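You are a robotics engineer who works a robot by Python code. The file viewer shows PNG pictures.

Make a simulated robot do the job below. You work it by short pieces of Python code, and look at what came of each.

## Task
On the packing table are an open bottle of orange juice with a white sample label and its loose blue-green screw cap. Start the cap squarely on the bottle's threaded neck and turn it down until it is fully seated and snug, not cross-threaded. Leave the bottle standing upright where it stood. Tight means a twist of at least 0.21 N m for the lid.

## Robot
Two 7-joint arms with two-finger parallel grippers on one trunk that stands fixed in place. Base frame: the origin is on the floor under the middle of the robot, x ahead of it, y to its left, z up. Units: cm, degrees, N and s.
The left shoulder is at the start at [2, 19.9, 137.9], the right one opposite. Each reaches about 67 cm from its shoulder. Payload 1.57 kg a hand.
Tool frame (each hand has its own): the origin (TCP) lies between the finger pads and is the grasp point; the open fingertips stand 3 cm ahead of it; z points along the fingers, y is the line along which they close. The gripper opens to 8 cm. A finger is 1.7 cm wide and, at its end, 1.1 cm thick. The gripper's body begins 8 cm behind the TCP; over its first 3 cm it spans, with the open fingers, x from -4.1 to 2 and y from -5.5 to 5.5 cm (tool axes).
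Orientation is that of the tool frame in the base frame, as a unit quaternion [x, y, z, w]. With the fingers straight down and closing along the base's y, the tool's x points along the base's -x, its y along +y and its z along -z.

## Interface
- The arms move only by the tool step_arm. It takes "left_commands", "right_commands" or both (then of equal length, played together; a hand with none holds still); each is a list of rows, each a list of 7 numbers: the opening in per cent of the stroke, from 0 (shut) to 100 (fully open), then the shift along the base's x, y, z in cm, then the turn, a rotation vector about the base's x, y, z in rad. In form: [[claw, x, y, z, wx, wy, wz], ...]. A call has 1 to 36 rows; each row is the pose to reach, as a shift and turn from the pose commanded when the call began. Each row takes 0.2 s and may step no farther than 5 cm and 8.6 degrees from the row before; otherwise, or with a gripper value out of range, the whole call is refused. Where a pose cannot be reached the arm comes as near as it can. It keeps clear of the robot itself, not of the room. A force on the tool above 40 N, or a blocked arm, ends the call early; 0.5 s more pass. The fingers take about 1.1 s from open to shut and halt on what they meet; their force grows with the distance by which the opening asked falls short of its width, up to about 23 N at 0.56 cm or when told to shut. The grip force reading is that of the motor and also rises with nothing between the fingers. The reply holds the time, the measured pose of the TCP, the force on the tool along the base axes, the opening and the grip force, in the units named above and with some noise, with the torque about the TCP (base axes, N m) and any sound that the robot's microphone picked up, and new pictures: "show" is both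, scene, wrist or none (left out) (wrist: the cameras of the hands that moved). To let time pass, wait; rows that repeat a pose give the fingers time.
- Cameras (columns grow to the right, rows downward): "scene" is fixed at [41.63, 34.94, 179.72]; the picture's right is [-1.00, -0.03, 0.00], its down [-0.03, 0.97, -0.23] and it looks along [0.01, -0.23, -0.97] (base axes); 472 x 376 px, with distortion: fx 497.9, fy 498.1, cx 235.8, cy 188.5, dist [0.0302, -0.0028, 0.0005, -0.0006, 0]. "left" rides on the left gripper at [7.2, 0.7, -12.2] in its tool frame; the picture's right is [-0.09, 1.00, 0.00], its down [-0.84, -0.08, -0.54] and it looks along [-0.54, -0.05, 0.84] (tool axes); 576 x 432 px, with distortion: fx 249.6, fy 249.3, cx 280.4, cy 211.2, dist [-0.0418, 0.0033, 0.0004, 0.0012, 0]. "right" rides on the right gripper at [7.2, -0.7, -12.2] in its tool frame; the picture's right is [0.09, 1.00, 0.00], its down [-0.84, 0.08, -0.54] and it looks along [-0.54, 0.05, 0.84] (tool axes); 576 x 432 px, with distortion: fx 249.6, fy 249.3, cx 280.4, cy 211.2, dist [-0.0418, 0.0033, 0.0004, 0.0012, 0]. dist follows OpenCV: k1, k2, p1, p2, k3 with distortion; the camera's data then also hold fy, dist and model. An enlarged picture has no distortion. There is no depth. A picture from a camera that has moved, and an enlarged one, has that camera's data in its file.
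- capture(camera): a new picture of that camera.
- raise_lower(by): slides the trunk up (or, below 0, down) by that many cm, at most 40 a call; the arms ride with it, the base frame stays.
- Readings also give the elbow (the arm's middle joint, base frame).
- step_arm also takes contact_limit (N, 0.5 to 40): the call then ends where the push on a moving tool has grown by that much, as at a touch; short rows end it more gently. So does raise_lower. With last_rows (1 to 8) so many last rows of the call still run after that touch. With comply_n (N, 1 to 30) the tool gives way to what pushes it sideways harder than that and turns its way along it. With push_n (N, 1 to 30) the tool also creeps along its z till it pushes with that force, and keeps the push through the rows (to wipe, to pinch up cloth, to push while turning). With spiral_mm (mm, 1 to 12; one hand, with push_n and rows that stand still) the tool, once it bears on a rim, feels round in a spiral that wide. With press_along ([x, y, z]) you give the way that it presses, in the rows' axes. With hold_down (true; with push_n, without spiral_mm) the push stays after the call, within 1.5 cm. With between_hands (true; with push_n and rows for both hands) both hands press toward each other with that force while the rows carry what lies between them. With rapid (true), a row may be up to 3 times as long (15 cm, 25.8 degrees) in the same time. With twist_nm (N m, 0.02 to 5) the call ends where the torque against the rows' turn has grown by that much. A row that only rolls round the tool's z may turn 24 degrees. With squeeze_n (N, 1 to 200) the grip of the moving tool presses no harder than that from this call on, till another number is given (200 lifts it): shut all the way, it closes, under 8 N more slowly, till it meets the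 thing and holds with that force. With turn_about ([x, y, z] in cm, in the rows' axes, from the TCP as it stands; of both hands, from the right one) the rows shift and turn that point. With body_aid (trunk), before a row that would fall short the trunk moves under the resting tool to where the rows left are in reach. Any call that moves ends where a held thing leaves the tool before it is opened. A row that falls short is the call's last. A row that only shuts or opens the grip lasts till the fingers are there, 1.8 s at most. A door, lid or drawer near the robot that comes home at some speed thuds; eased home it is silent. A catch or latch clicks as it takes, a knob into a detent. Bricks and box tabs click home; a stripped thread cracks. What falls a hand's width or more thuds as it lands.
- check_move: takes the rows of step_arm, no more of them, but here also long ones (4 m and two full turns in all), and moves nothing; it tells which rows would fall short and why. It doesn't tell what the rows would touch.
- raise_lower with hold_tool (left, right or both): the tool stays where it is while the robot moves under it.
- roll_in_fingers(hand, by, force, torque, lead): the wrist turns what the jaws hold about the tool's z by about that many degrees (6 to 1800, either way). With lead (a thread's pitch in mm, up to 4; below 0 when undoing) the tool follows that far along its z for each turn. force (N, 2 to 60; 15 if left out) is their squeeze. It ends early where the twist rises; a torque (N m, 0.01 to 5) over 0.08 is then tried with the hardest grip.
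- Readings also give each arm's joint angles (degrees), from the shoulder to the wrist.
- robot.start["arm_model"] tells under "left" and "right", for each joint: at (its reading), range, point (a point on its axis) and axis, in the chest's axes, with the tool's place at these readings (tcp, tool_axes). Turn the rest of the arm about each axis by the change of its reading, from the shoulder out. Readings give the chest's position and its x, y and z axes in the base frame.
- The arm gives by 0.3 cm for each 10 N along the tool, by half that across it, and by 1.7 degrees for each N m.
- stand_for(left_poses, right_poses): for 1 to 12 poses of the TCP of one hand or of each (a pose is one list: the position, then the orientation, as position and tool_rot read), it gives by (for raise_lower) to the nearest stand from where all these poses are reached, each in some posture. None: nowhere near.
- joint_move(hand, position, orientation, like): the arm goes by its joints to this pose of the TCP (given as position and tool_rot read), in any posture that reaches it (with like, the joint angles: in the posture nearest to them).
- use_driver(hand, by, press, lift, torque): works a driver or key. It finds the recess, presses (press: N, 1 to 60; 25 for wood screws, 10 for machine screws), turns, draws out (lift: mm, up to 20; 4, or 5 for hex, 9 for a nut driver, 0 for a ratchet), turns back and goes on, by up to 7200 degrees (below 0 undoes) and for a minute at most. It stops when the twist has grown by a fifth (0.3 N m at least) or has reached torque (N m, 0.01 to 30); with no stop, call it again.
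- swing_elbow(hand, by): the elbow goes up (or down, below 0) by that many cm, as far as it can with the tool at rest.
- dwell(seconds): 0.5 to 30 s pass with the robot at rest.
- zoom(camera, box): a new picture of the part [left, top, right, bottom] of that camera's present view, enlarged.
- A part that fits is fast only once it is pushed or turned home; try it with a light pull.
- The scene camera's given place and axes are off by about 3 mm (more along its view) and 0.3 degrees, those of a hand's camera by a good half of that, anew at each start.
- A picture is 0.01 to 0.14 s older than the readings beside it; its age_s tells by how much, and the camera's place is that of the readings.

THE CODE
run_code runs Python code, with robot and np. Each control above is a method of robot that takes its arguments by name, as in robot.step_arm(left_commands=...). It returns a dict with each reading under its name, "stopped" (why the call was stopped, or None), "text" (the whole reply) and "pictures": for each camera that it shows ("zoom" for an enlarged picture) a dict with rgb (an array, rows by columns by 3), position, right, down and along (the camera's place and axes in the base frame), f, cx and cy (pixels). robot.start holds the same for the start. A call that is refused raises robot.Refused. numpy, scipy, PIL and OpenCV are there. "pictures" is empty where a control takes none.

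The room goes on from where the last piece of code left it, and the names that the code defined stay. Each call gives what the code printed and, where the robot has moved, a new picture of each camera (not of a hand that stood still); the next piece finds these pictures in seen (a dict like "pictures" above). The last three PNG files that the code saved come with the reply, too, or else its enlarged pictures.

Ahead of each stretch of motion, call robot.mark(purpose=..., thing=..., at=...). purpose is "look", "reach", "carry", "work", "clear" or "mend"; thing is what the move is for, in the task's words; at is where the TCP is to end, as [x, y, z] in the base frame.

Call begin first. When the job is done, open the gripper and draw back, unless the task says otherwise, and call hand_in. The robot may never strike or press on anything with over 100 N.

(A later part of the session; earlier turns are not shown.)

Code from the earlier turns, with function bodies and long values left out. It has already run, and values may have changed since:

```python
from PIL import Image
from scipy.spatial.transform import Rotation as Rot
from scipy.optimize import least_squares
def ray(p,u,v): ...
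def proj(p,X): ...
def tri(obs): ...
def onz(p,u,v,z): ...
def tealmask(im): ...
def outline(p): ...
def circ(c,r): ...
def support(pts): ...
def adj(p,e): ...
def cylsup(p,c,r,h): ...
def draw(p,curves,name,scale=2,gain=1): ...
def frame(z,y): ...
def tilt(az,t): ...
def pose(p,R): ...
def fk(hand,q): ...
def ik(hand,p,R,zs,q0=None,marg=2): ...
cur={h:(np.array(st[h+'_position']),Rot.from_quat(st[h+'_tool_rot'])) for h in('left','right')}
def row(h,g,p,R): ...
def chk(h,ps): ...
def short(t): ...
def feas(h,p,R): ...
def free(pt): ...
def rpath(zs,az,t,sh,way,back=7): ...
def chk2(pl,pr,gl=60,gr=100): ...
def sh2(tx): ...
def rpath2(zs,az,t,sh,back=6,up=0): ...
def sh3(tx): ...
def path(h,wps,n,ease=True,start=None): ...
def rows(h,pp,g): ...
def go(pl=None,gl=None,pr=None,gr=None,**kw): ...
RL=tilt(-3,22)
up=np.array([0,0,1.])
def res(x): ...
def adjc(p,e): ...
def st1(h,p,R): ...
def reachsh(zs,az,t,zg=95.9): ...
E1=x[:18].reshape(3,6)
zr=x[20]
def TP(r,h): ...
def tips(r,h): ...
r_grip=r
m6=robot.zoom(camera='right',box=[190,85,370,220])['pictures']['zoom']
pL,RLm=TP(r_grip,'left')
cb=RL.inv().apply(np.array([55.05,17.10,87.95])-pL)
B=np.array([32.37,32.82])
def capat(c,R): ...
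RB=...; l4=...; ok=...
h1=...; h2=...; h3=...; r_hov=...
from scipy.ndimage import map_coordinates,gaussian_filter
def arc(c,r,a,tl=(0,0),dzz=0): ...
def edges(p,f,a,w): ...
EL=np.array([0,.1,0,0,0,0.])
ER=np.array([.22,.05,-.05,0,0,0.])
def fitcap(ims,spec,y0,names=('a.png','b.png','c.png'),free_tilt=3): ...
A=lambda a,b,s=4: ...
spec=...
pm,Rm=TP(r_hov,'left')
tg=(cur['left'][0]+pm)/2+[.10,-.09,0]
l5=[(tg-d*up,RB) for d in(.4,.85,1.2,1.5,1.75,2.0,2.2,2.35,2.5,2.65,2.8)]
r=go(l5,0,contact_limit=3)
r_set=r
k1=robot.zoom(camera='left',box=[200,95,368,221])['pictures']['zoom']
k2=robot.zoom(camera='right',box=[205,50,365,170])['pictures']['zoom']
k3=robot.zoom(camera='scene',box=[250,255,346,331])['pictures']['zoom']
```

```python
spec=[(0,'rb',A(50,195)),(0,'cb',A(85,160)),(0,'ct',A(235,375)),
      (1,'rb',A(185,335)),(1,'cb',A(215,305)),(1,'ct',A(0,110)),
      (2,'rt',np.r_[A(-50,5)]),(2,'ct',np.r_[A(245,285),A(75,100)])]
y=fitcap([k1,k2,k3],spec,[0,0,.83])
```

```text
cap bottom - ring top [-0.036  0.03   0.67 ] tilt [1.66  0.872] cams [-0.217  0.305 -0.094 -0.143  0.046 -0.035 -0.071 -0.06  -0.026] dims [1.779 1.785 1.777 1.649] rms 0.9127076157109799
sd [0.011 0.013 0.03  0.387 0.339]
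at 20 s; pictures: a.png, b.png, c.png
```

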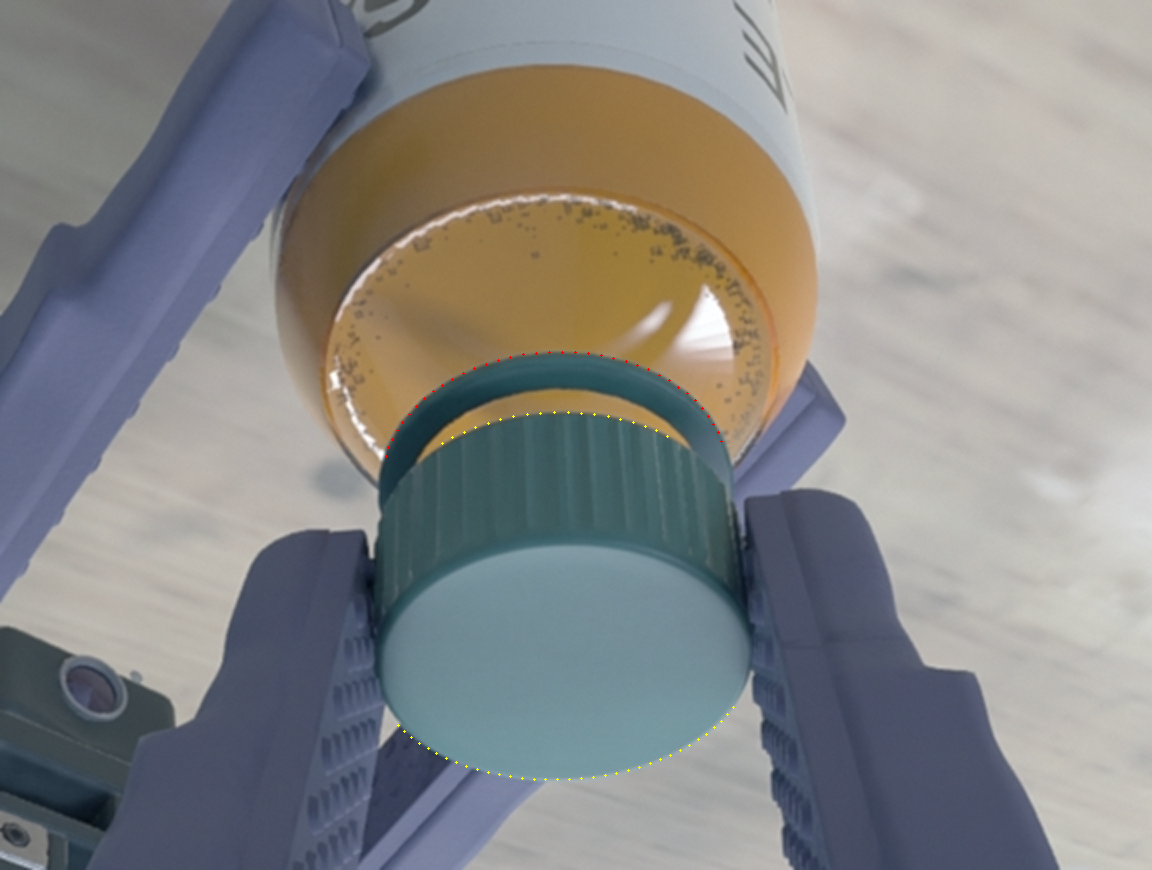

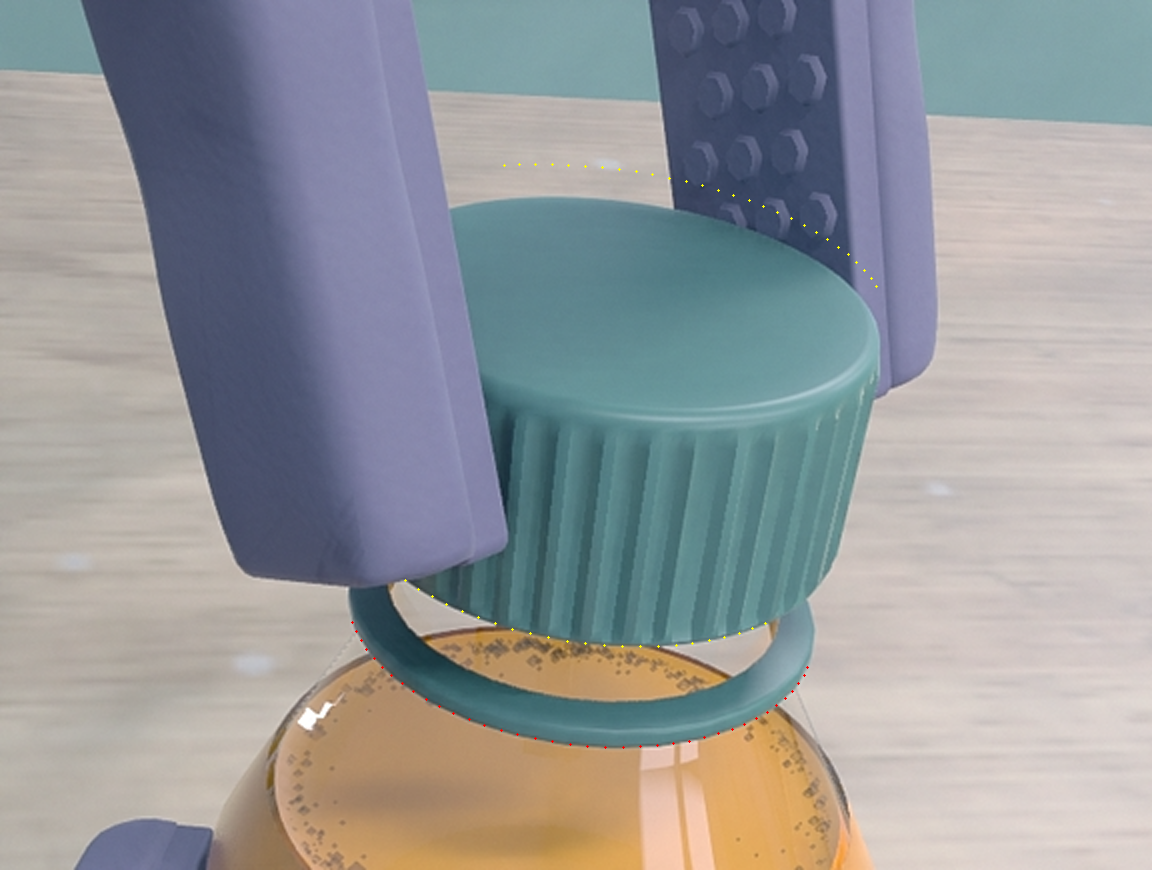

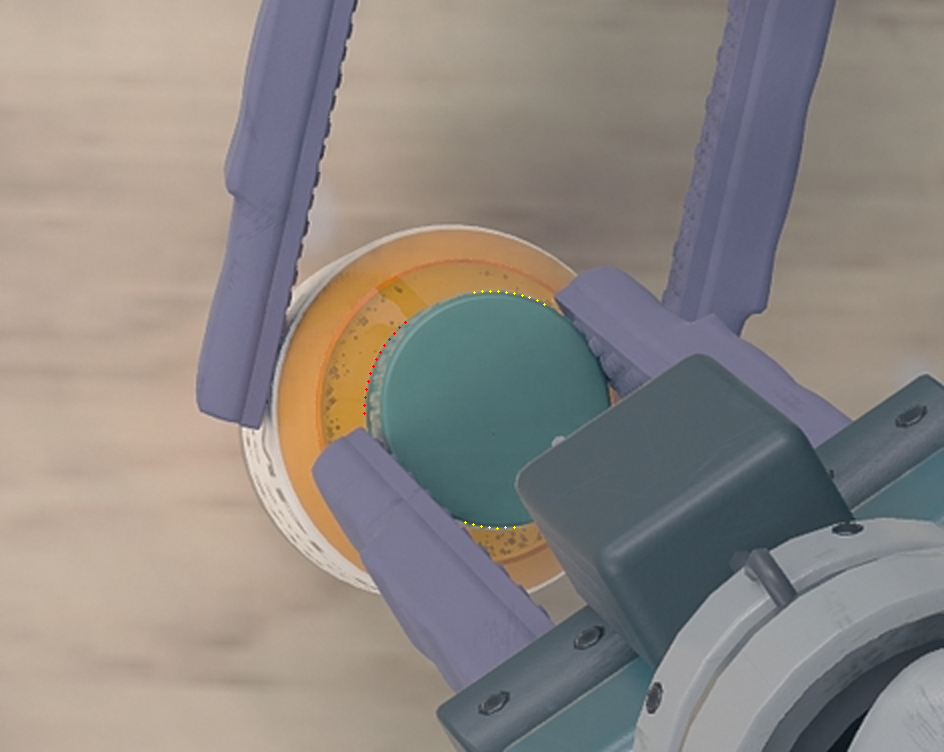

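```python
spec[5]=(1,'ct',A(75,120))
y=fitcap([k1,k2,k3],spec,[0,0,.62],names=('x1.jpg','x2.jpg','x3.jpg'))
cur['left']=(np.r_[tg[:2],r_set['left_position'][2]],RB)
ta=[float(v) for v in RB.apply(cb)];print(ta)
angs=np.cumsum([3,6]+[8]*24)
print(robot.check_move(left_commands=[[0,0,0,0,0,0,-float(np.radians(a))] for a in angs[:1]])['text'])
c0=cur['left'][0]+RB.apply(cb)
def turnrows(angs,g=0):
    out=[]
    for a in angs:
        R=Rot.from_rotvec([0,0,-np.radians(a)])*RB;p=c0-R.apply(cb)
        out.append([g]+[float(v) for v in p-cur['left'][0]]+[0,0,-float(np.radians(a))])
    return out
print(angs,robot.check_move(left_commands=turnrows(angs))['text'])
```

```text
cap bottom - ring top [-0.095  0.105  0.54 ] tilt [-5.139 -1.582] cams [ 0.143 -0.267 -0.8   -0.022  0.539 -0.32  -0.047  0.189  0.202] dims [1.694 1.968 1.783 1.565] rms 1.1118201643840642
sd [0.016 0.018 0.05  0.675 0.427]
[0.4995283685590984, -0.7134004438688161, -3.329999999999998]
every row is in reach
[  3   9  17  25  33  41  49  57  65  73  81  89  97 105 113 121 129 137
 145 153 161 169 177 185 193 201] left hand would fall short: row 13, 14, 15, 16, 17, 18, 19, 20, 21, 22, 23, 24, 25, 26 (row 13: the arm would meet the robot's body; short by 0.1 cm and 5.0 degrees; the last pose is in reach with the trunk moved by 5.0 cm; with body_aid the robot looks for a place from which the rows are in reach)
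at 20 s; pictures: scene
```

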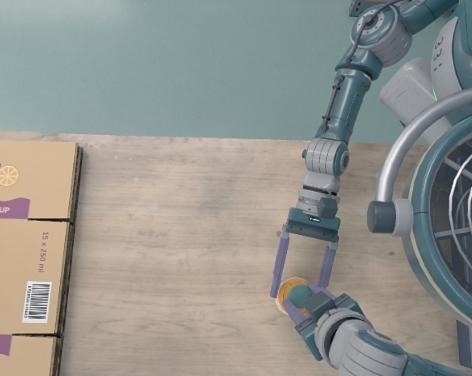

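```python
d=np.abs(h1['rgb'][275:385,215:350].astype(float)-k1['rgb'][275:385,215:350]).mean();print('cap in hand, picture change',d)
angs=np.cumsum([3,6]+[7.75]*8+[6,3]);print(angs)
robot.mark(purpose='work',thing='blue-green screw cap',at=[float(v) for v in c0-(Rot.from_rotvec([0,0,-np.radians(80)])*RB).apply(cb)])
r=robot.step_arm(left_commands=[[0,0,0,0,0,0,-float(np.radians(a))] for a in angs],turn_about=ta,push_n=4,press_along=[0,0,-1],twist_nm=0.15)
print(r['text']);r_t1=r
k1=robot.zoom(camera='left',box=[200,95,368,221])['pictures']['zoom']
k2b=robot.zoom(camera='right',box=[205,50,365,170])['pictures']['zoom']
k3=robot.zoom(camera='scene',box=[250,255,346,331])['pictures']['zoom']
```

```text
cap in hand, picture change 17.692480359147027
[ 3.    9.   16.75 24.5  32.25 40.   47.75 55.5  63.25 71.   77.   80.  ]
clock: 22.6
left_position: [33.09, 33.58, 103.59]
left_tool_rot: [0.907, 0.374, -0.178, 0.075]
left_ft_force: [0.6, -0.8, 4.0]
left_moment: [-0.12, -0.04, 0.03]
left_grip_width: 3.47
left_grasp_force: 12.5
left_joint angles: [91.4, 57.3, -76.9, 63.3, 103.3, -116.4, -123.2]
left_elbow: [17.15, 38.7, 118.38]
right_position: [32.05, 30.7, 96.53]
right_tool_rot: [0.612, 0.508, 0.468, -0.387]
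right_ft_force: [-2.3, 0.6, 0.1]
right_moment: [0.01, 0.03, -0.02]
right_grip_width: 6.08
right_grasp_force: 13.6
right_joint angles: [53.3, -19.4, -79.6, 55.3, 76.9, -14.5, 150.9]
right_elbow: [19.54, -9.53, 104.6]
left joints allow a turn about the tool's z of: [50.0, -200.0]
trunk travel left (down, up): [-54.8, 69.2]
chest position: [-0.05, 0.14, 117.16]
chest axes: [[1.0, 0.0, 0.0003], [0.0, 1.0, 0.0], [-0.0003, 0.0, 1.0]]
at 23 s; pictures: scene, left, 675_zoom.png, 676_zoom.png, 677_zoom.png
```

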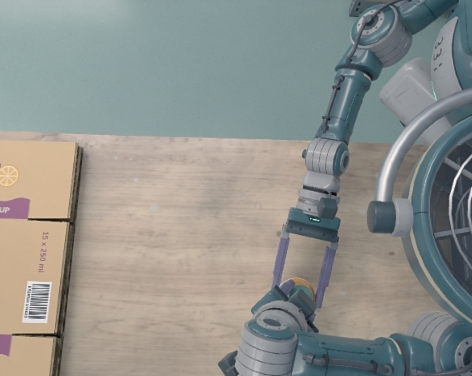

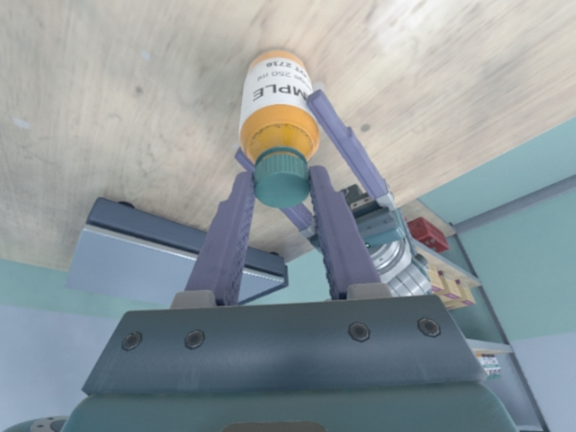

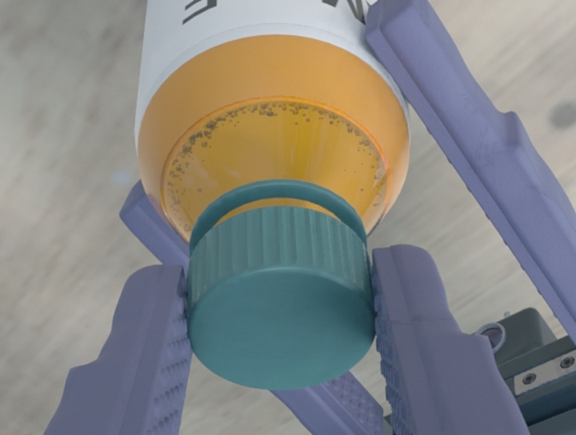

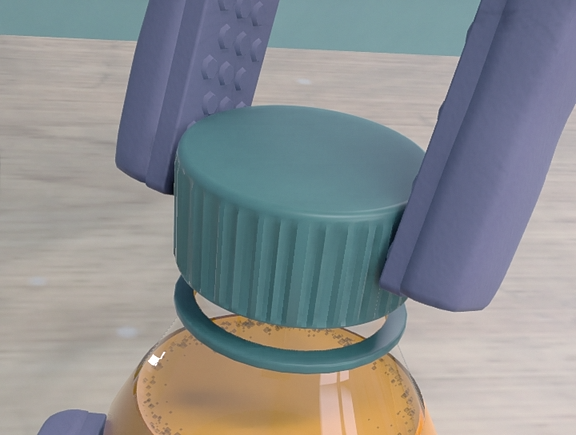

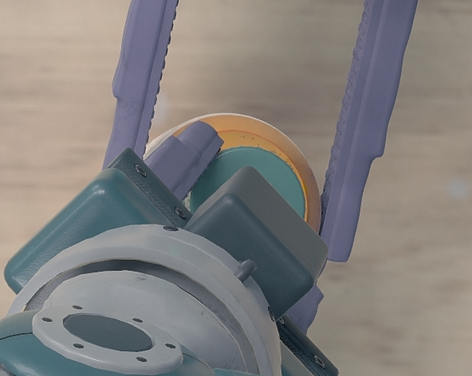

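```python
R80=Rot.from_rotvec([0,0,-np.radians(80)])*RB
cur['left']=(np.r_[(c0-R80.apply(cb))[:2],r_t1['left_position'][2]-.12+.08],R80)
pu=np.array([32.45,32.75,103.75])
def regrip(azend):
    pp=[cur['left']]
    mid=c0*[1,1,0]+[0,0,101.0]
    az=-135
    for k,t in enumerate((19,14.5,9.5,4.5,0)):
        az+=(6,6.8,6.6,6.6,6.8)[k];f=(22-t)/22
        pp.append((cur['left'][0]*(1-f)+pu*f,tilt(az,t)))
    n=int(np.ceil((azend-az-14-16)/23))
    for a in np.r_[np.linspace(az+14,azend-16,n+1),azend-4,azend]:pp.append((pu,tilt(a,0)))
    return pp
def unwrap_rows(rs):
    prev=np.zeros(3)
    for q in rs:
        v=np.array(q[4:]);n=np.linalg.norm(v)
        if n>1e-6:
            c=[v*(1+2*np.pi*k/n) for k in(-1,0,1)];v=min(c,key=lambda w:np.linalg.norm(w-prev))
        q[4:]=[float(u) for u in v];prev=v
    return rs
for e in(150,120):
    l6=regrip(e);rs=unwrap_rows(rows('left',l6,62))
    print(e,len(rs),robot.check_move(left_commands=rs)['text'])
print(np.array(rs).round(2))
```

```text
150 19 left hand would fall short: row 6, 18, 19 (row 6: the arm would meet the robot's body; short by 0.1 cm and 5.0 degrees; another posture of the arm reaches the last pose; with body_aid the robot looks for a place from which the rows are in reach)
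120 18 left hand would fall short: row 6 (row 6: the arm would meet the robot's body; short by 0.1 cm and 5.0 degrees; another posture of the arm reaches the last pose; with body_aid the robot looks for a place from which the rows are in reach)
[[62.    0.    0.    0.    0.    0.    0.  ]
 [62.   -0.08 -0.09  0.03  0.04 -0.04  0.1 ]
 [62.   -0.21 -0.22  0.07  0.1  -0.08  0.22]
 [62.   -0.34 -0.37  0.11  0.18 -0.13  0.34]
 [62.   -0.48 -0.52  0.16  0.26 -0.16  0.45]
 [62.   -0.61 -0.65  0.2   0.34 -0.19  0.57]
 [62.   -0.61 -0.65  0.2   0.37 -0.15  0.81]
 [62.   -0.61 -0.65  0.2   0.4  -0.08  1.17]
 [62.   -0.61 -0.65  0.2   0.43 -0.    1.54]
 [62.   -0.61 -0.65  0.2   0.44  0.08  1.91]
 [62.   -0.61 -0.65  0.2   0.45  0.17  2.27]
 [62.   -0.61 -0.65  0.2   0.45  0.28  2.64]
 [62.   -0.61 -0.65  0.2   0.43  0.39  3.  ]
 [62.   -0.61 -0.65  0.2   0.4   0.53  3.36]
 [62.   -0.61 -0.65  0.2   0.34  0.68  3.71]
 [62.   -0.61 -0.65  0.2   0.24  0.87  4.05]
 [62.   -0.61 -0.65  0.2   0.17  1.    4.24]
 [62.   -0.61 -0.65  0.2   0.14  1.04  4.3 ]]
at 23 s; pictures: scene
```

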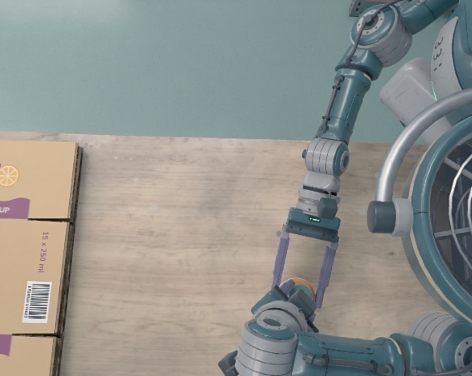

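```python
def regrip(azend,ts,das):
    pp=[cur['left']];az=-135
    for t,da in zip(ts,das):
        az+=da;f=(22-t)/22;R=tilt(az,t)
        cc=np.r_[c0[:2]*(1-f)+pu[:2]*f];off=(np.hypot(*ta[:2])*(1-f))*np.array([np.cos(np.radians(az)),np.sin(np.radians(az))])
        pp.append((np.r_[cc-off,cur['left'][0][2]*(1-f)+pu[2]*f],R))
    n=int(np.ceil((azend-az-14-16)/23))
    for a in np.r_[np.linspace(az+14,azend-16,n+1),azend-4,azend]:pp.append((pu.copy(),tilt(a,0)))
    return pp
good=None
for z,ts,das in[(103.65,(19,14,9,5,2,0),(4,6.5,6.5,7.2,7.7,8)),(103.55,(19,14,9,5,2,0),(4,6.5,6.5,7.2,7.7,8)),(103.55,(19,14,9.5,6,3.5,1.5,0),(4,6.5,6.8,7.4,7.8,8,8)),(103.45,(19,14,9.5,6,3.5,1.5,0),(4,6.5,6.8,7.4,7.8,8,8))]:
    pu[2]=z;l6=regrip(130,ts,das);rs=unwrap_rows(rows('left',l6,62))
    tx=robot.check_move(left_commands=rs)['text'];print(z,len(rs),tx[:160])
    if 'every row' in tx:good=rs;break
if good:
    robot.mark(purpose='work',thing='blue-green screw cap',at=[float(v) for v in pu])
    r=robot.step_arm(left_commands=good);print(r['text']);r_rg=r
    cur['left']=l6[-1]
    k1=robot.zoom(camera='left',box=[200,95,368,221])['pictures']['zoom']
    k2c=robot.zoom(camera='right',box=[205,50,365,170])['pictures']['zoom']
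```

```text
103.65 19 every row is in reach
clock: 25.2
left_position: [32.53, 32.88, 103.52]
left_tool_rot: [0.767, 0.641, -0.01, 0.007]
left_ft_force: [-0.1, -0.3, -1.0]
left_moment: [0.04, -0.02, -0.04]
left_grip_width: 4.95
left_grasp_force: 0.0
left_joint angles: [91.9, 69.2, -75.4, 97.7, 94.3, -105.8, -70.8]
left_elbow: [12.94, 41.4, 118.13]
left hand out of reach, approached as far as the arm can: row 7 (row 7: the arm would meet the robot's body; short by 0.1 cm and 5.0 degrees)
right_position: [32.03, 30.66, 96.51]
right_tool_rot: [0.611, 0.507, 0.47, -0.386]
right_ft_force: [0.1, -0.7, 1.1]
right_moment: [-0.02, -0.02, 0.02]
right_grip_width: 6.08
right_grasp_force: 13.6
right_joint angles: [53.2, -19.3, -79.7, 55.4, 76.9, -14.3, 150.6]
right_elbow: [20.09, -9.72, 104.6]
left joints allow a turn about the tool's z of: [100.0, -10.0]
trunk travel left (down, up): [-54.8, 69.2]
chest position: [-0.07, 0.14, 117.15]
chest axes: [[1.0, 0.0, 0.0], [0.0, 1.0, 0.0], [0.0, 0.0, 1.0]]
at 25 s; pictures: scene, left, 684_zoom.png, 685_zoom.png
```

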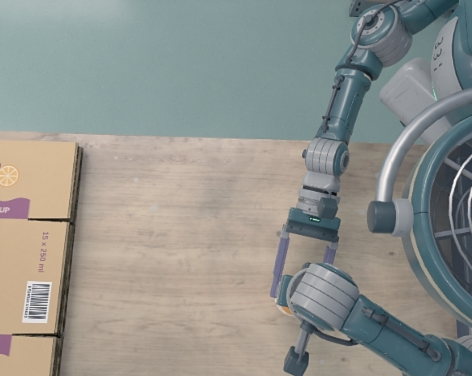

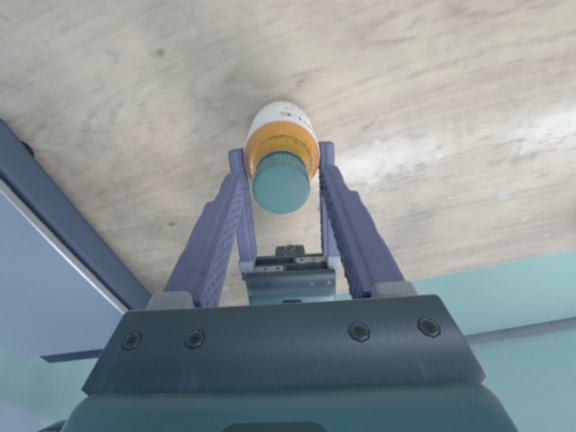

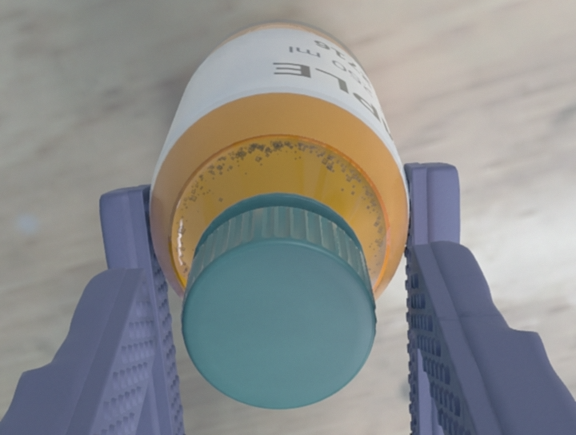

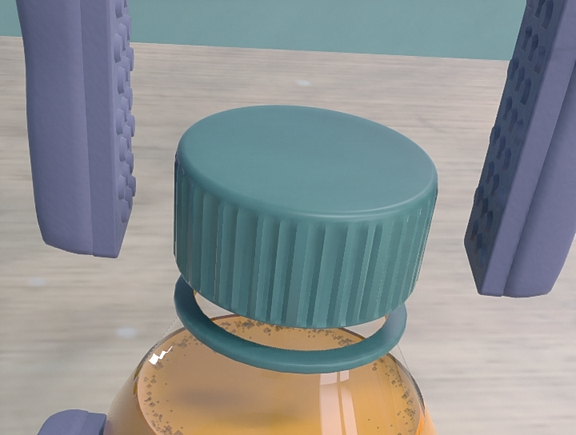

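```python
pm,Rm=TP(r_rg,'left')
M=Rm.as_matrix();azm=np.degrees(np.arctan2(-M[0,1],M[1,1]));tm=np.degrees(np.arccos(-M[2,2]));print(azm,tm,l6[5][0],l6[6][0])
print('zero',robot.check_move(left_commands=[[62,0,0,0,0,0,0]])['text'])
cur['left']=(l6[5][0]*.65+l6[6][0]*.35,tilt(azm,1.3))
def ck(pp,g=62):return robot.check_move(left_commands=unwrap_rows(rows('left',pp,g)))['text']
for z in(104.2,103.9,103.65,103.45,103.25):
    p=np.r_[pu[:2],z]
    aa=np.r_[azm+4,np.arange(azm+12,131,7.)][:36]
    for g in(62,45):
        tx=ck([(p,tilt(a,0)) for a in aa],g);print(z,g,tx[:200])
print(aa.round())
```

```text
-100.22885174352842 1.399279536254806 [ 32.467  32.831 103.641] [ 32.45  32.75 103.65]
zero every row is in reach
104.2 62 every row is in reach
104.2 45 every row is in reach
103.9 62 every row is in reach
103.9 45 every row is in reach
103.65 62 every row is in reach
103.65 45 every row is in reach
103.45 62 every row is in reach
103.45 45 every row is in reach
103.25 62 every row is in reach
103.25 45 every row is in reach
[-96. -88. -81. -74. -67. -60. -53. -46. -39. -32. -25. -18. -11.  -4.
   3.  10.  17.  24.  31.  38.  45.  52.  59.  66.  73.  80.  87.  94.
 101. 108. 115. 122. 129.]
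at 25 s; pictures: scene
```

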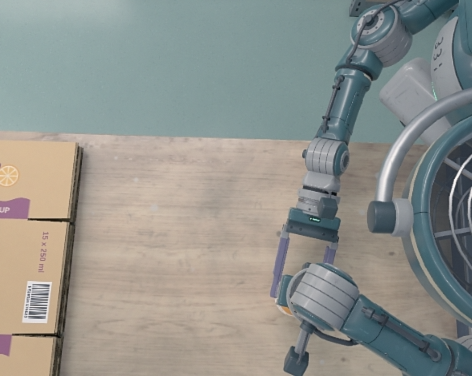

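```python
robot.mark(purpose='work',thing='blue-green screw cap',at=[float(v) for v in pu])
r=robot.swing_elbow(hand='left',by=4);print(r['text']);r_sw=r
```

```text
clock: 25.7
left_position: [32.52, 32.88, 103.51]
left_tool_rot: [0.768, 0.641, -0.011, 0.008]
left_ft_force: [-0.9, 0.0, -0.3]
left_moment: [0.0, 0.04, 0.01]
left_grip_width: 4.95
left_grasp_force: 0.0
left_joint angles: [91.8, 69.2, -75.4, 97.6, 94.4, -105.8, -70.9]
left_elbow: [12.84, 41.15, 118.13]
left hand out of reach, approached as far as the arm can: row 1
right_position: [32.03, 30.66, 96.51]
right_tool_rot: [0.611, 0.507, 0.47, -0.386]
right_ft_force: [0.3, 0.6, -0.1]
right_moment: [0.06, -0.01, -0.01]
right_grip_width: 6.08
right_grasp_force: 13.8
right_joint angles: [53.2, -19.3, -79.7, 55.4, 77.0, -14.3, 150.5]
right_elbow: [20.09, -9.72, 104.6]
trunk travel left (down, up): [-54.8, 69.2]
chest position: [-0.07, 0.14, 117.15]
chest axes: [[1.0, 0.0, 0.0], [0.0, 1.0, 0.0], [0.0, 0.0, 1.0]]
at 26 s; pictures: scene
```

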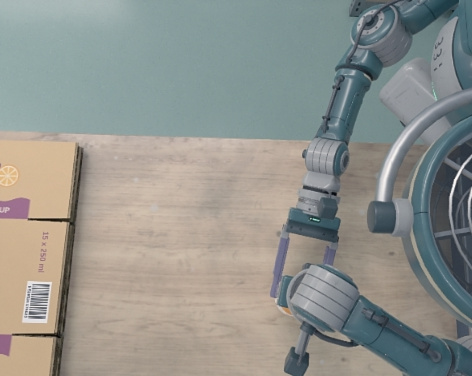

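```python
for xy,z in(([32.4,42],106.5),([32.4,42],105.5),([32.4,42],104.5)):
    p=np.r_[xy,z];aa=np.r_[-100,np.arange(-100,100,10.)]
    print(xy,z,ck([(p,tilt(a,0)) for a in aa])[:200])
q1=robot.zoom(camera='scene',box=[265,130,385,250])
q2=robot.zoom(camera='scene',box=[260,230,440,376])
q3=robot.capture(camera='right')
```

```text
[32.4, 42] 106.5 every row is in reach
[32.4, 42] 105.5 every row is in reach
[32.4, 42] 104.5 every row is in reach
at 26 s; pictures: scene, 704_zoom.png, 705_zoom.png
```

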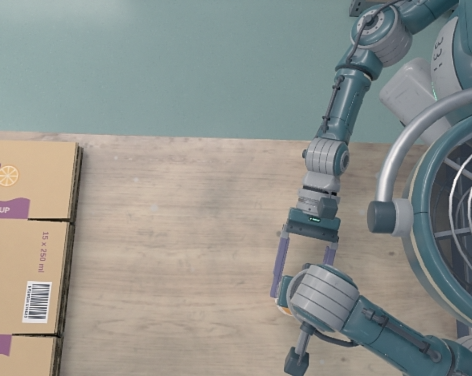

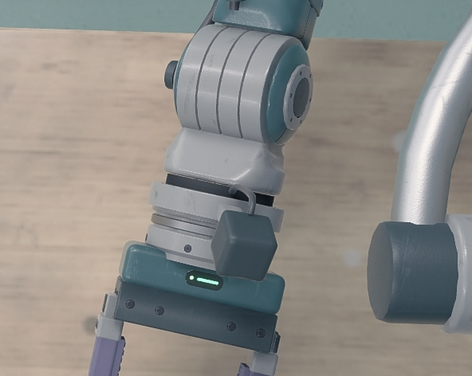

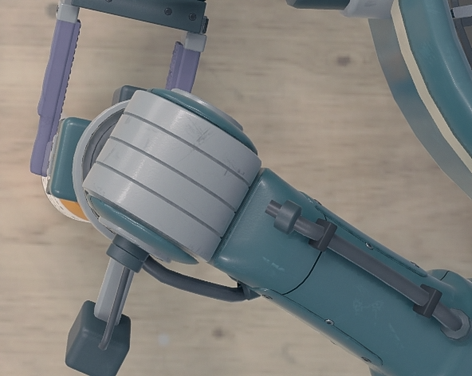

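```python
pm,Rm=TP(r_sw,'left');cur['left']=(pm,Rm)
AX=np.array([32.44,32.85]);pu=np.r_[AX,103.6]
l7=[(pm*.5+pu*.5,tilt(-95,.8)),(pu,tilt(-87,0)),(pu,tilt(-74,0)),(pu,tilt(-63,0)),(pu,tilt(-58,0))]
tx=ck(l7);print(tx)
if 'every row' in tx:
    r=go(l7,62);r_w=r
    k1=robot.zoom(camera='left',box=[200,95,368,221])['pictures']['zoom']
    k2c=robot.zoom(camera='right',box=[205,50,365,170])['pictures']['zoom']
def azt(r):
    M=TP(r,'left')[1].as_matrix();return np.degrees(np.arctan2(-M[0,1],M[1,1])),np.degrees(np.arccos(min(1,-M[2,2])))
print(azt(r))
```

```text
every row is in reach
clock: 27.5
left_position: [32.38, 32.89, 103.65]
left_tool_rot: [0.483, 0.875, 0.003, 0.0]
left_ft_force: [0.1, 0.1, 0.9]
left_moment: [0.0, 0.0, 0.01]
left_grip_width: 4.95
left_grasp_force: 0.2
left_joint angles: [85.2, 68.2, -66.3, 99.4, 91.0, -109.3, -26.9]
left_elbow: [13.33, 41.15, 117.46]
right_position: [32.03, 30.66, 96.51]
right_tool_rot: [0.611, 0.507, 0.47, -0.386]
right_ft_force: [-0.1, -0.1, 0.3]
right_moment: [0.06, 0.0, 0.0]
right_grip_width: 6.08
right_grasp_force: 13.8
right_joint angles: [53.3, -19.2, -79.7, 55.6, 76.4, -14.3, 151.3]
right_elbow: [20.09, -9.72, 104.6]
left joints allow a turn about the tool's z of: [140.0, -200.0]
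trunk travel left (down, up): [-54.8, 69.2]
chest position: [-0.09, 0.07, 117.24]
chest axes: [[1.0, 0.0, 0.0], [0.0, 1.0, 0.0], [0.0, 0.0, 1.0]]
(np.float64(-57.79783201533871), np.float64(0.343960465908972))
at 27 s; pictures: scene, left, 710_zoom.png, 711_zoom.png
```

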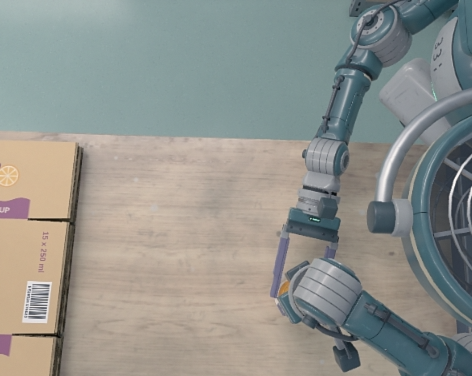

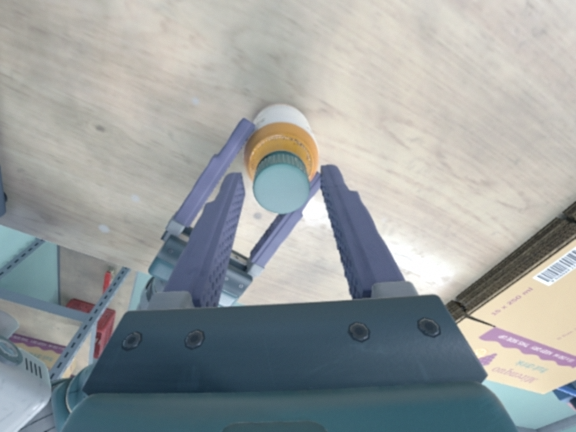

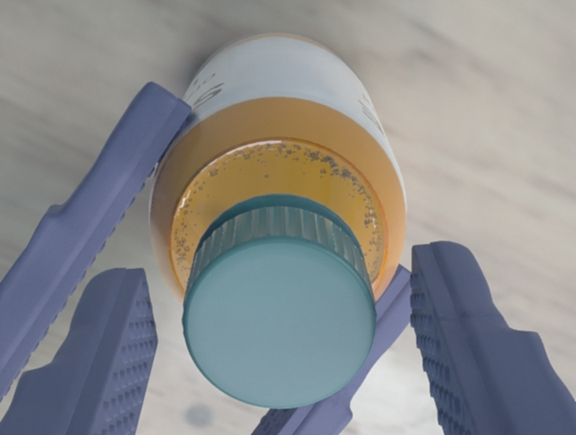

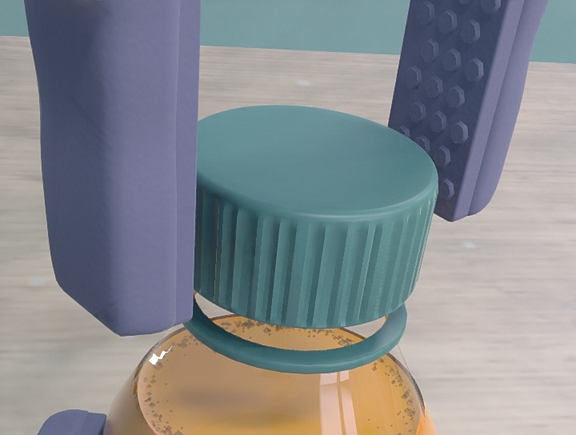

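```python
def stroke(steps,lim,drop):
    an=np.cumsum(steps)
    rs=[[0,0,0,0,0,0,0]]+[[0,0,0,-float(drop*a/an[-1]),0,0,-float(np.radians(a))] for a in an]
    r=robot.step_arm(left_commands=rs,twist_nm=lim);print(r['text']);print(azt(r));return r
robot.mark(purpose='work',thing='blue-green screw cap',at=[32.4,32.85,103.5])
r=stroke([7,14]+[17]*5+[15,9],0.2,.14);r_s1=r
k1=robot.zoom(camera='left',box=[200,95,368,221])['pictures']['zoom']
k2d=robot.zoom(camera='right',box=[205,50,365,170])['pictures']['zoom']
```

```text
clock: 30.7
left_position: [32.39, 32.87, 103.45]
left_tool_rot: [0.997, -0.071, 0.003, 0.003]
left_ft_force: [0.4, -1.7, -0.3]
left_moment: [-0.24, 0.0, 0.03]
left_grip_width: 3.49
left_grasp_force: 13.4
left_joint angles: [81.2, 67.9, -61.4, 99.2, 90.1, -110.2, -157.6]
left_elbow: [13.24, 41.06, 116.92]
right_position: [32.0, 30.69, 96.51]
right_tool_rot: [0.611, 0.507, 0.47, -0.386]
right_ft_force: [-2.0, 2.1, 0.2]
right_moment: [0.06, -0.01, -0.05]
right_grip_width: 6.08
right_grasp_force: 13.5
right_joint angles: [53.3, -19.3, -79.7, 55.5, 76.4, -14.3, 151.2]
right_elbow: [19.81, -9.44, 104.57]
left joints allow a turn about the tool's z of: [10.0, -330.0]
trunk travel left (down, up): [-54.8, 69.2]
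chest position: [-0.1, 0.06, 117.23]
chest axes: [[1.0, 0.0, -0.0001], [0.0, 1.0, -0.0002], [0.0001, 0.0002, 1.0]]
(np.float64(171.85224912975917), np.float64(0.48639898537440307))
at 31 s; pictures: scene, left, 714_zoom.png, 715_zoom.png
```

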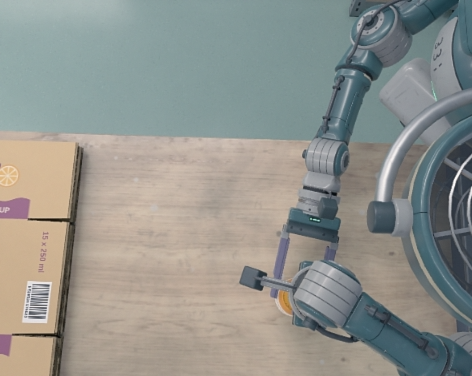

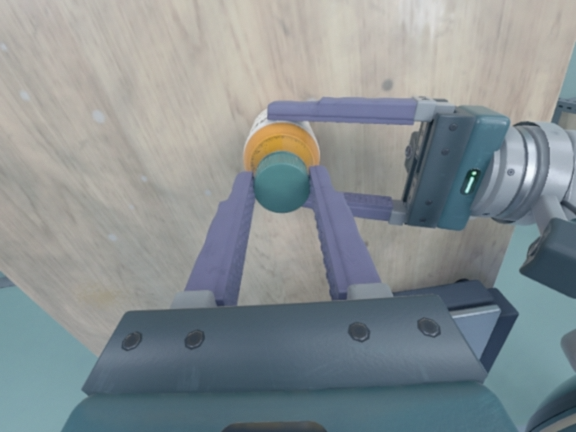

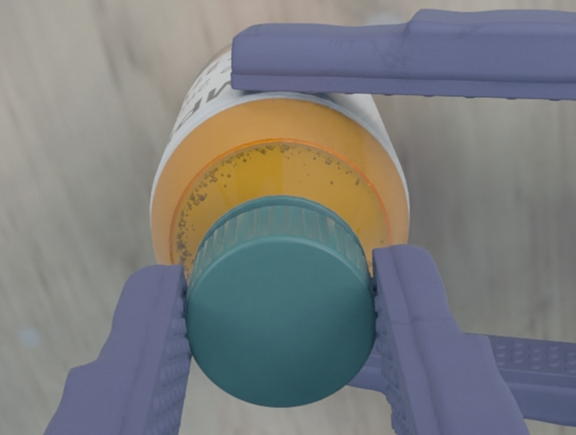

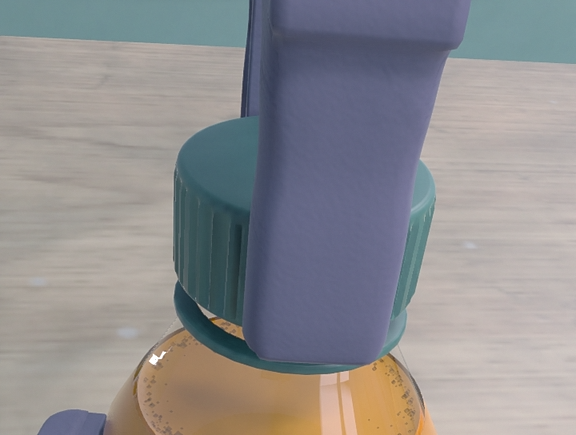

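```python
def back(deg,sh=(0,0,0)):
    n=int(np.ceil((deg-20)/23));an=np.cumsum([10]+[(deg-20)/n]*n+[10])
    rs=[[56,0,0,0,0,0,0]]+[[56,*[float(v*a/deg) for v in sh],0,0,float(np.radians(a))] for a in an]
    r=robot.step_arm(left_commands=rs);print(r['stopped'],r['left_position'],azt(r),r['left_moment'],'out of reach' in r['text']);return r
r=back(130,(.03,-.04,0))
k2e=robot.zoom(camera='right',box=[205,50,365,170])['pictures']['zoom']
assert abs(azt(r)[0]+58)<3 and not r['stopped']
r=stroke([7,13]+[15]*6+[12,8],0.2,.14);r_s2=r
k2f=robot.zoom(camera='right',box=[205,50,365,170])['pictures']['zoom']
```

```text
None [32.34, 32.83, 103.51] (np.float64(-57.797443736326635), np.float64(0.11465379470710453)) [0.01, -0.03, 0.0] False
clock: 35.8
left_position: [32.45, 32.8, 103.47]
left_tool_rot: [0.802, 0.598, 0.001, 0.001]
left_ft_force: [-1.9, -1.4, 0.1]
left_moment: [-0.04, 0.07, -0.35]
left_grip_width: 3.49
left_grasp_force: 13.0
left_joint angles: [80.7, 67.7, -61.1, 99.4, 89.6, -110.5, -76.0]
left_elbow: [13.65, 41.19, 116.7]
right_position: [31.98, 30.74, 96.52]
right_tool_rot: [0.609, 0.51, 0.467, -0.389]
right_ft_force: [2.5, 1.2, -0.6]
right_moment: [-0.03, 0.08, 0.29]
right_grip_width: 6.07
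right_grasp_force: 14.2
right_joint angles: [53.5, -19.1, -79.7, 55.4, 79.0, -14.8, 148.9]
right_elbow: [19.95, -9.74, 104.91]
left joints allow a turn about the tool's z of: [90.0, -240.0]
trunk travel left (down, up): [-54.8, 69.2]
chest position: [-0.14, -0.0, 117.16]
chest axes: [[1.0, 0.0, 0.0], [0.0, 1.0, -0.0001], [0.0, 0.0001, 1.0]]
stopped in row 7 (left hand): the torque grew by the amount asked; the commanded pose is now the measured one
(np.float64(-106.58096461944878), np.float64(0.1619913976458147))
at 36 s; pictures: scene, left, 718_zoom.png, 720_zoom.png
```

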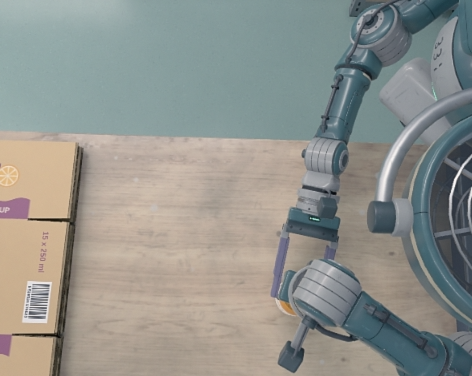

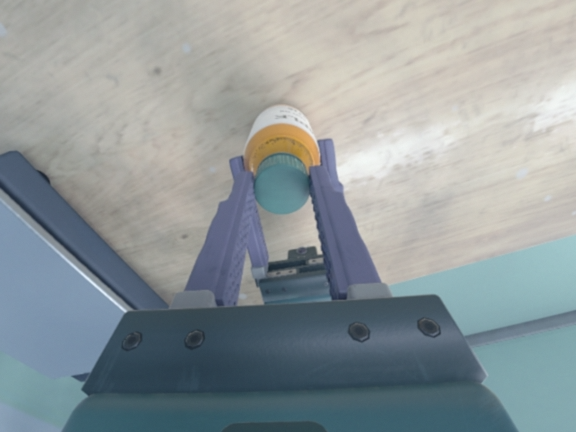

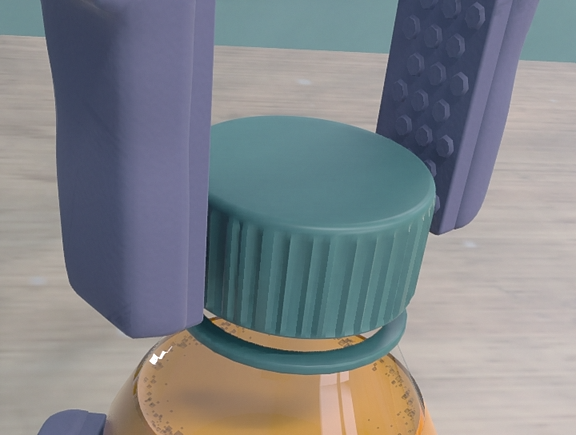

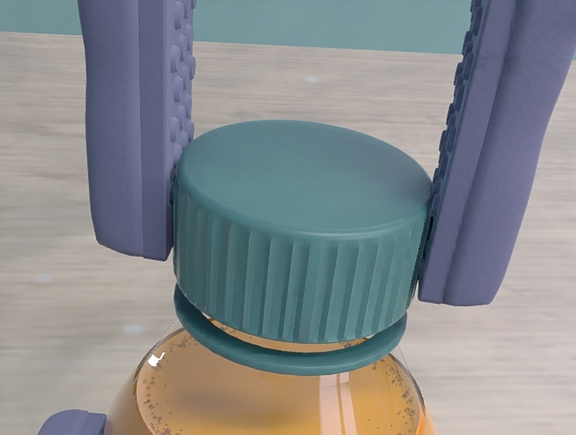

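```python
def edges2(p,f,a,w):
    im=gaussian_filter(p['rgb'].astype(float),(.8,.8,0))
    q=proj(p,f(a));t=proj(p,f(a+.5))-q;t/=np.linalg.norm(t,axis=1)[:,None];n=np.c_[t[:,1],-t[:,0]]
    cen=proj(p,f(np.arange(0,360,30.))).mean(0);n*=np.sign(((q-cen)*n).sum(1))[:,None]
    s=np.arange(-w,w+.01,.25);pp=q[:,None]+s[None,:,None]*n[:,None]
    v=map_coordinates(np.clip((im[...,0]-im[...,1])/(im[...,0]+im[...,1]+1),-.12,.02),[pp[...,1],pp[...,0]],order=1,mode='nearest')
    k=np.gradient(v,axis=1).argmax(1)
    return q+s[k][:,None]*n,n
def fit1(im,g0,name,spec):
    c0_=adjc(im,ER)
    def cam(y):
        q=dict(c0_);q['position']=q['position']+y[3:6];return q
    def curve(y,k):
        R0=np.r_[B,zr];c=R0+(y[0]+.8)*up
        return {'rb':lambda a:arc(R0-.16*up,1.778,a),'cb':lambda a:arc(c,1.778,a,y[1:3],-.8),'ct':lambda a:arc(c,1.778,a,y[1:3],y[6]-.8)}[k]
    y=np.r_[g0,0,0,-.16,-.07,.1,1.55]
    for w in(12,7,4,3):
        Es=[edges2(cam(y),curve(y,k),a,w) for k,a in spec]
        def f(y):return np.r_[np.concatenate([((proj(cam(y),curve(y,k)(a))-e)*n).sum(1) for (k,a),(e,n) in zip(spec,Es)]),(y[3:6]-[-.16,-.07,.1])/.1,(y[6]-1.55)/.02]
        s=least_squares(f,y,loss='soft_l1');y=s.x
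    draw(cam(y),[(curve(y,k)(a),(255,0,0) if k[0]=='r' else (255,255,0)) for k,a in spec],name)
    print(name,'gap %.2f'%y[0],'tilt',y[1:3],y[3:],'rms %.2f'%np.sqrt(np.mean(s.fun**2)));return cam(y)
fit1(k2,.78,'x0.jpg',[('rb',A(185,335)),('cb',A(222,300)),('ct',A(5,115))])
fit1(k2e,.52,'x1.jpg',[('rb',A(205,335)),('cb',A(222,290)),('ct',A(5,120))])
cm=fit1(k2f,.43,'a.png',[('rb',A(185,335)),('cb',A(222,290)),('ct',A(10,150))])
q=adjc(m6,ER);q['position']=q['position']+[-.16,-.07,.1]
draw(q,[(circ([*B,zr],1.778),(255,0,0)),(circ([*B,zr+1.8],1.5)[::4],(0,0,255))],'b.png',gain=3)
```

```text
x0.jpg gap 0.65 tilt [-0.137 -0.668] [-0.192 -0.115  0.071  1.55 ] rms 0.73
x1.jpg gap 0.40 tilt [-0.679 -0.268] [-0.21  -0.067  0.036  1.562] rms 0.43
a.png gap 0.38 tilt [ 0.844 -0.009] [-0.173 -0.2    0.221  1.522] rms 0.33
at 36 s; pictures: a.png, b.png
```

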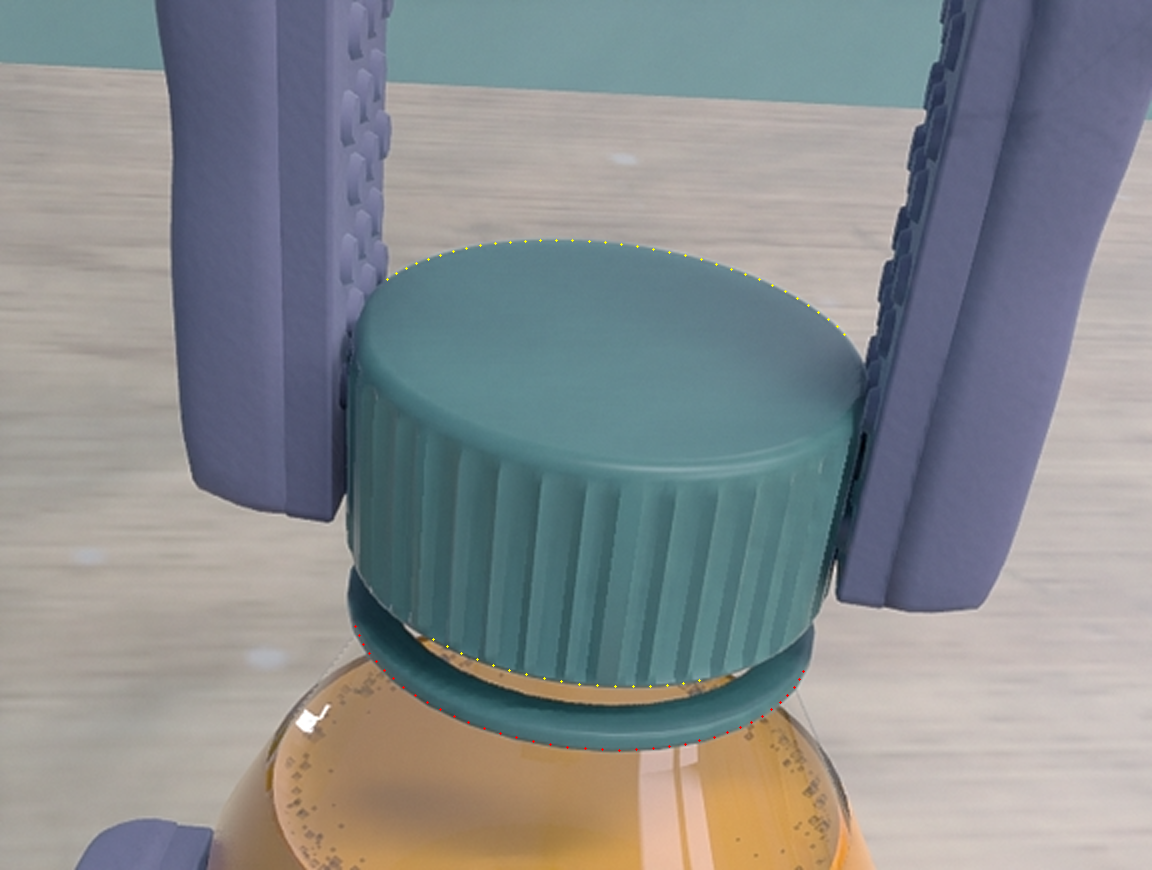

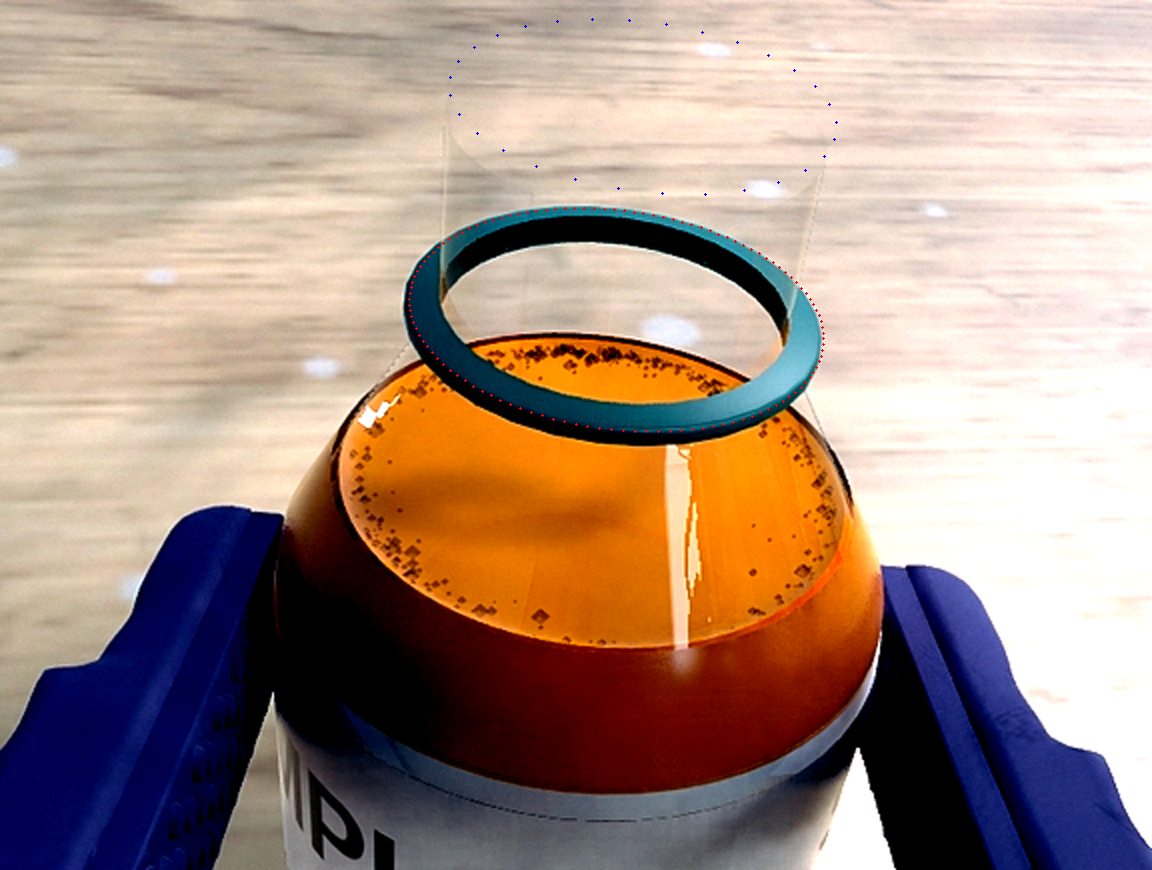

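```python
robot.mark(purpose='work',thing='blue-green screw cap',at=[32.45,32.8,103.47])
r=robot.step_arm(left_commands=[[0,0,0,0,0,0,-float(np.radians(a))] for a in(1,2.2,3.4,4.5,5.5)]);print(r['text']);print(azt(r));r_s3=r
k2g=robot.zoom(camera='right',box=[205,50,365,170])['pictures']['zoom']
Image.fromarray(np.hstack([k2f['rgb'],k2g['rgb']])).save('a.png')
Image.fromarray(robot.capture(camera='right')['pictures']['right']['rgb']).save('b.png')
```

```text
clock: 37.1
left_position: [32.48, 32.99, 103.49]
left_tool_rot: [0.821, 0.571, 0.004, 0.002]
left_ft_force: [3.4, 0.0, 0.2]
left_moment: [0.0, -0.01, 0.36]
left_grip_width: 3.49
left_grasp_force: 13.0
left_joint angles: [80.6, 67.9, -61.0, 99.3, 89.3, -110.2, -80.1]
left_elbow: [13.13, 41.27, 116.74]
right_position: [32.14, 30.8, 96.46]
right_tool_rot: [0.611, 0.506, 0.471, -0.386]
right_ft_force: [-4.5, -1.5, 2.0]
right_moment: [-0.02, -0.08, -0.25]
right_grip_width: 6.07
right_grasp_force: 14.1
right_joint angles: [53.2, -19.6, -79.8, 54.9, 76.1, -13.9, 151.4]
right_elbow: [19.78, -9.32, 104.58]
left joints allow a turn about the tool's z of: [90.0, -250.0]
trunk travel left (down, up): [-54.8, 69.2]
chest position: [-0.15, -0.0, 117.16]
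chest axes: [[1.0, 0.0, -0.0001], [0.0, 1.0, -0.0002], [0.0001, 0.0002, 1.0]]
(np.float64(-110.36425453666064), np.float64(0.5124446053226277))
at 37 s; pictures: scene, left, a.png, b.png
```

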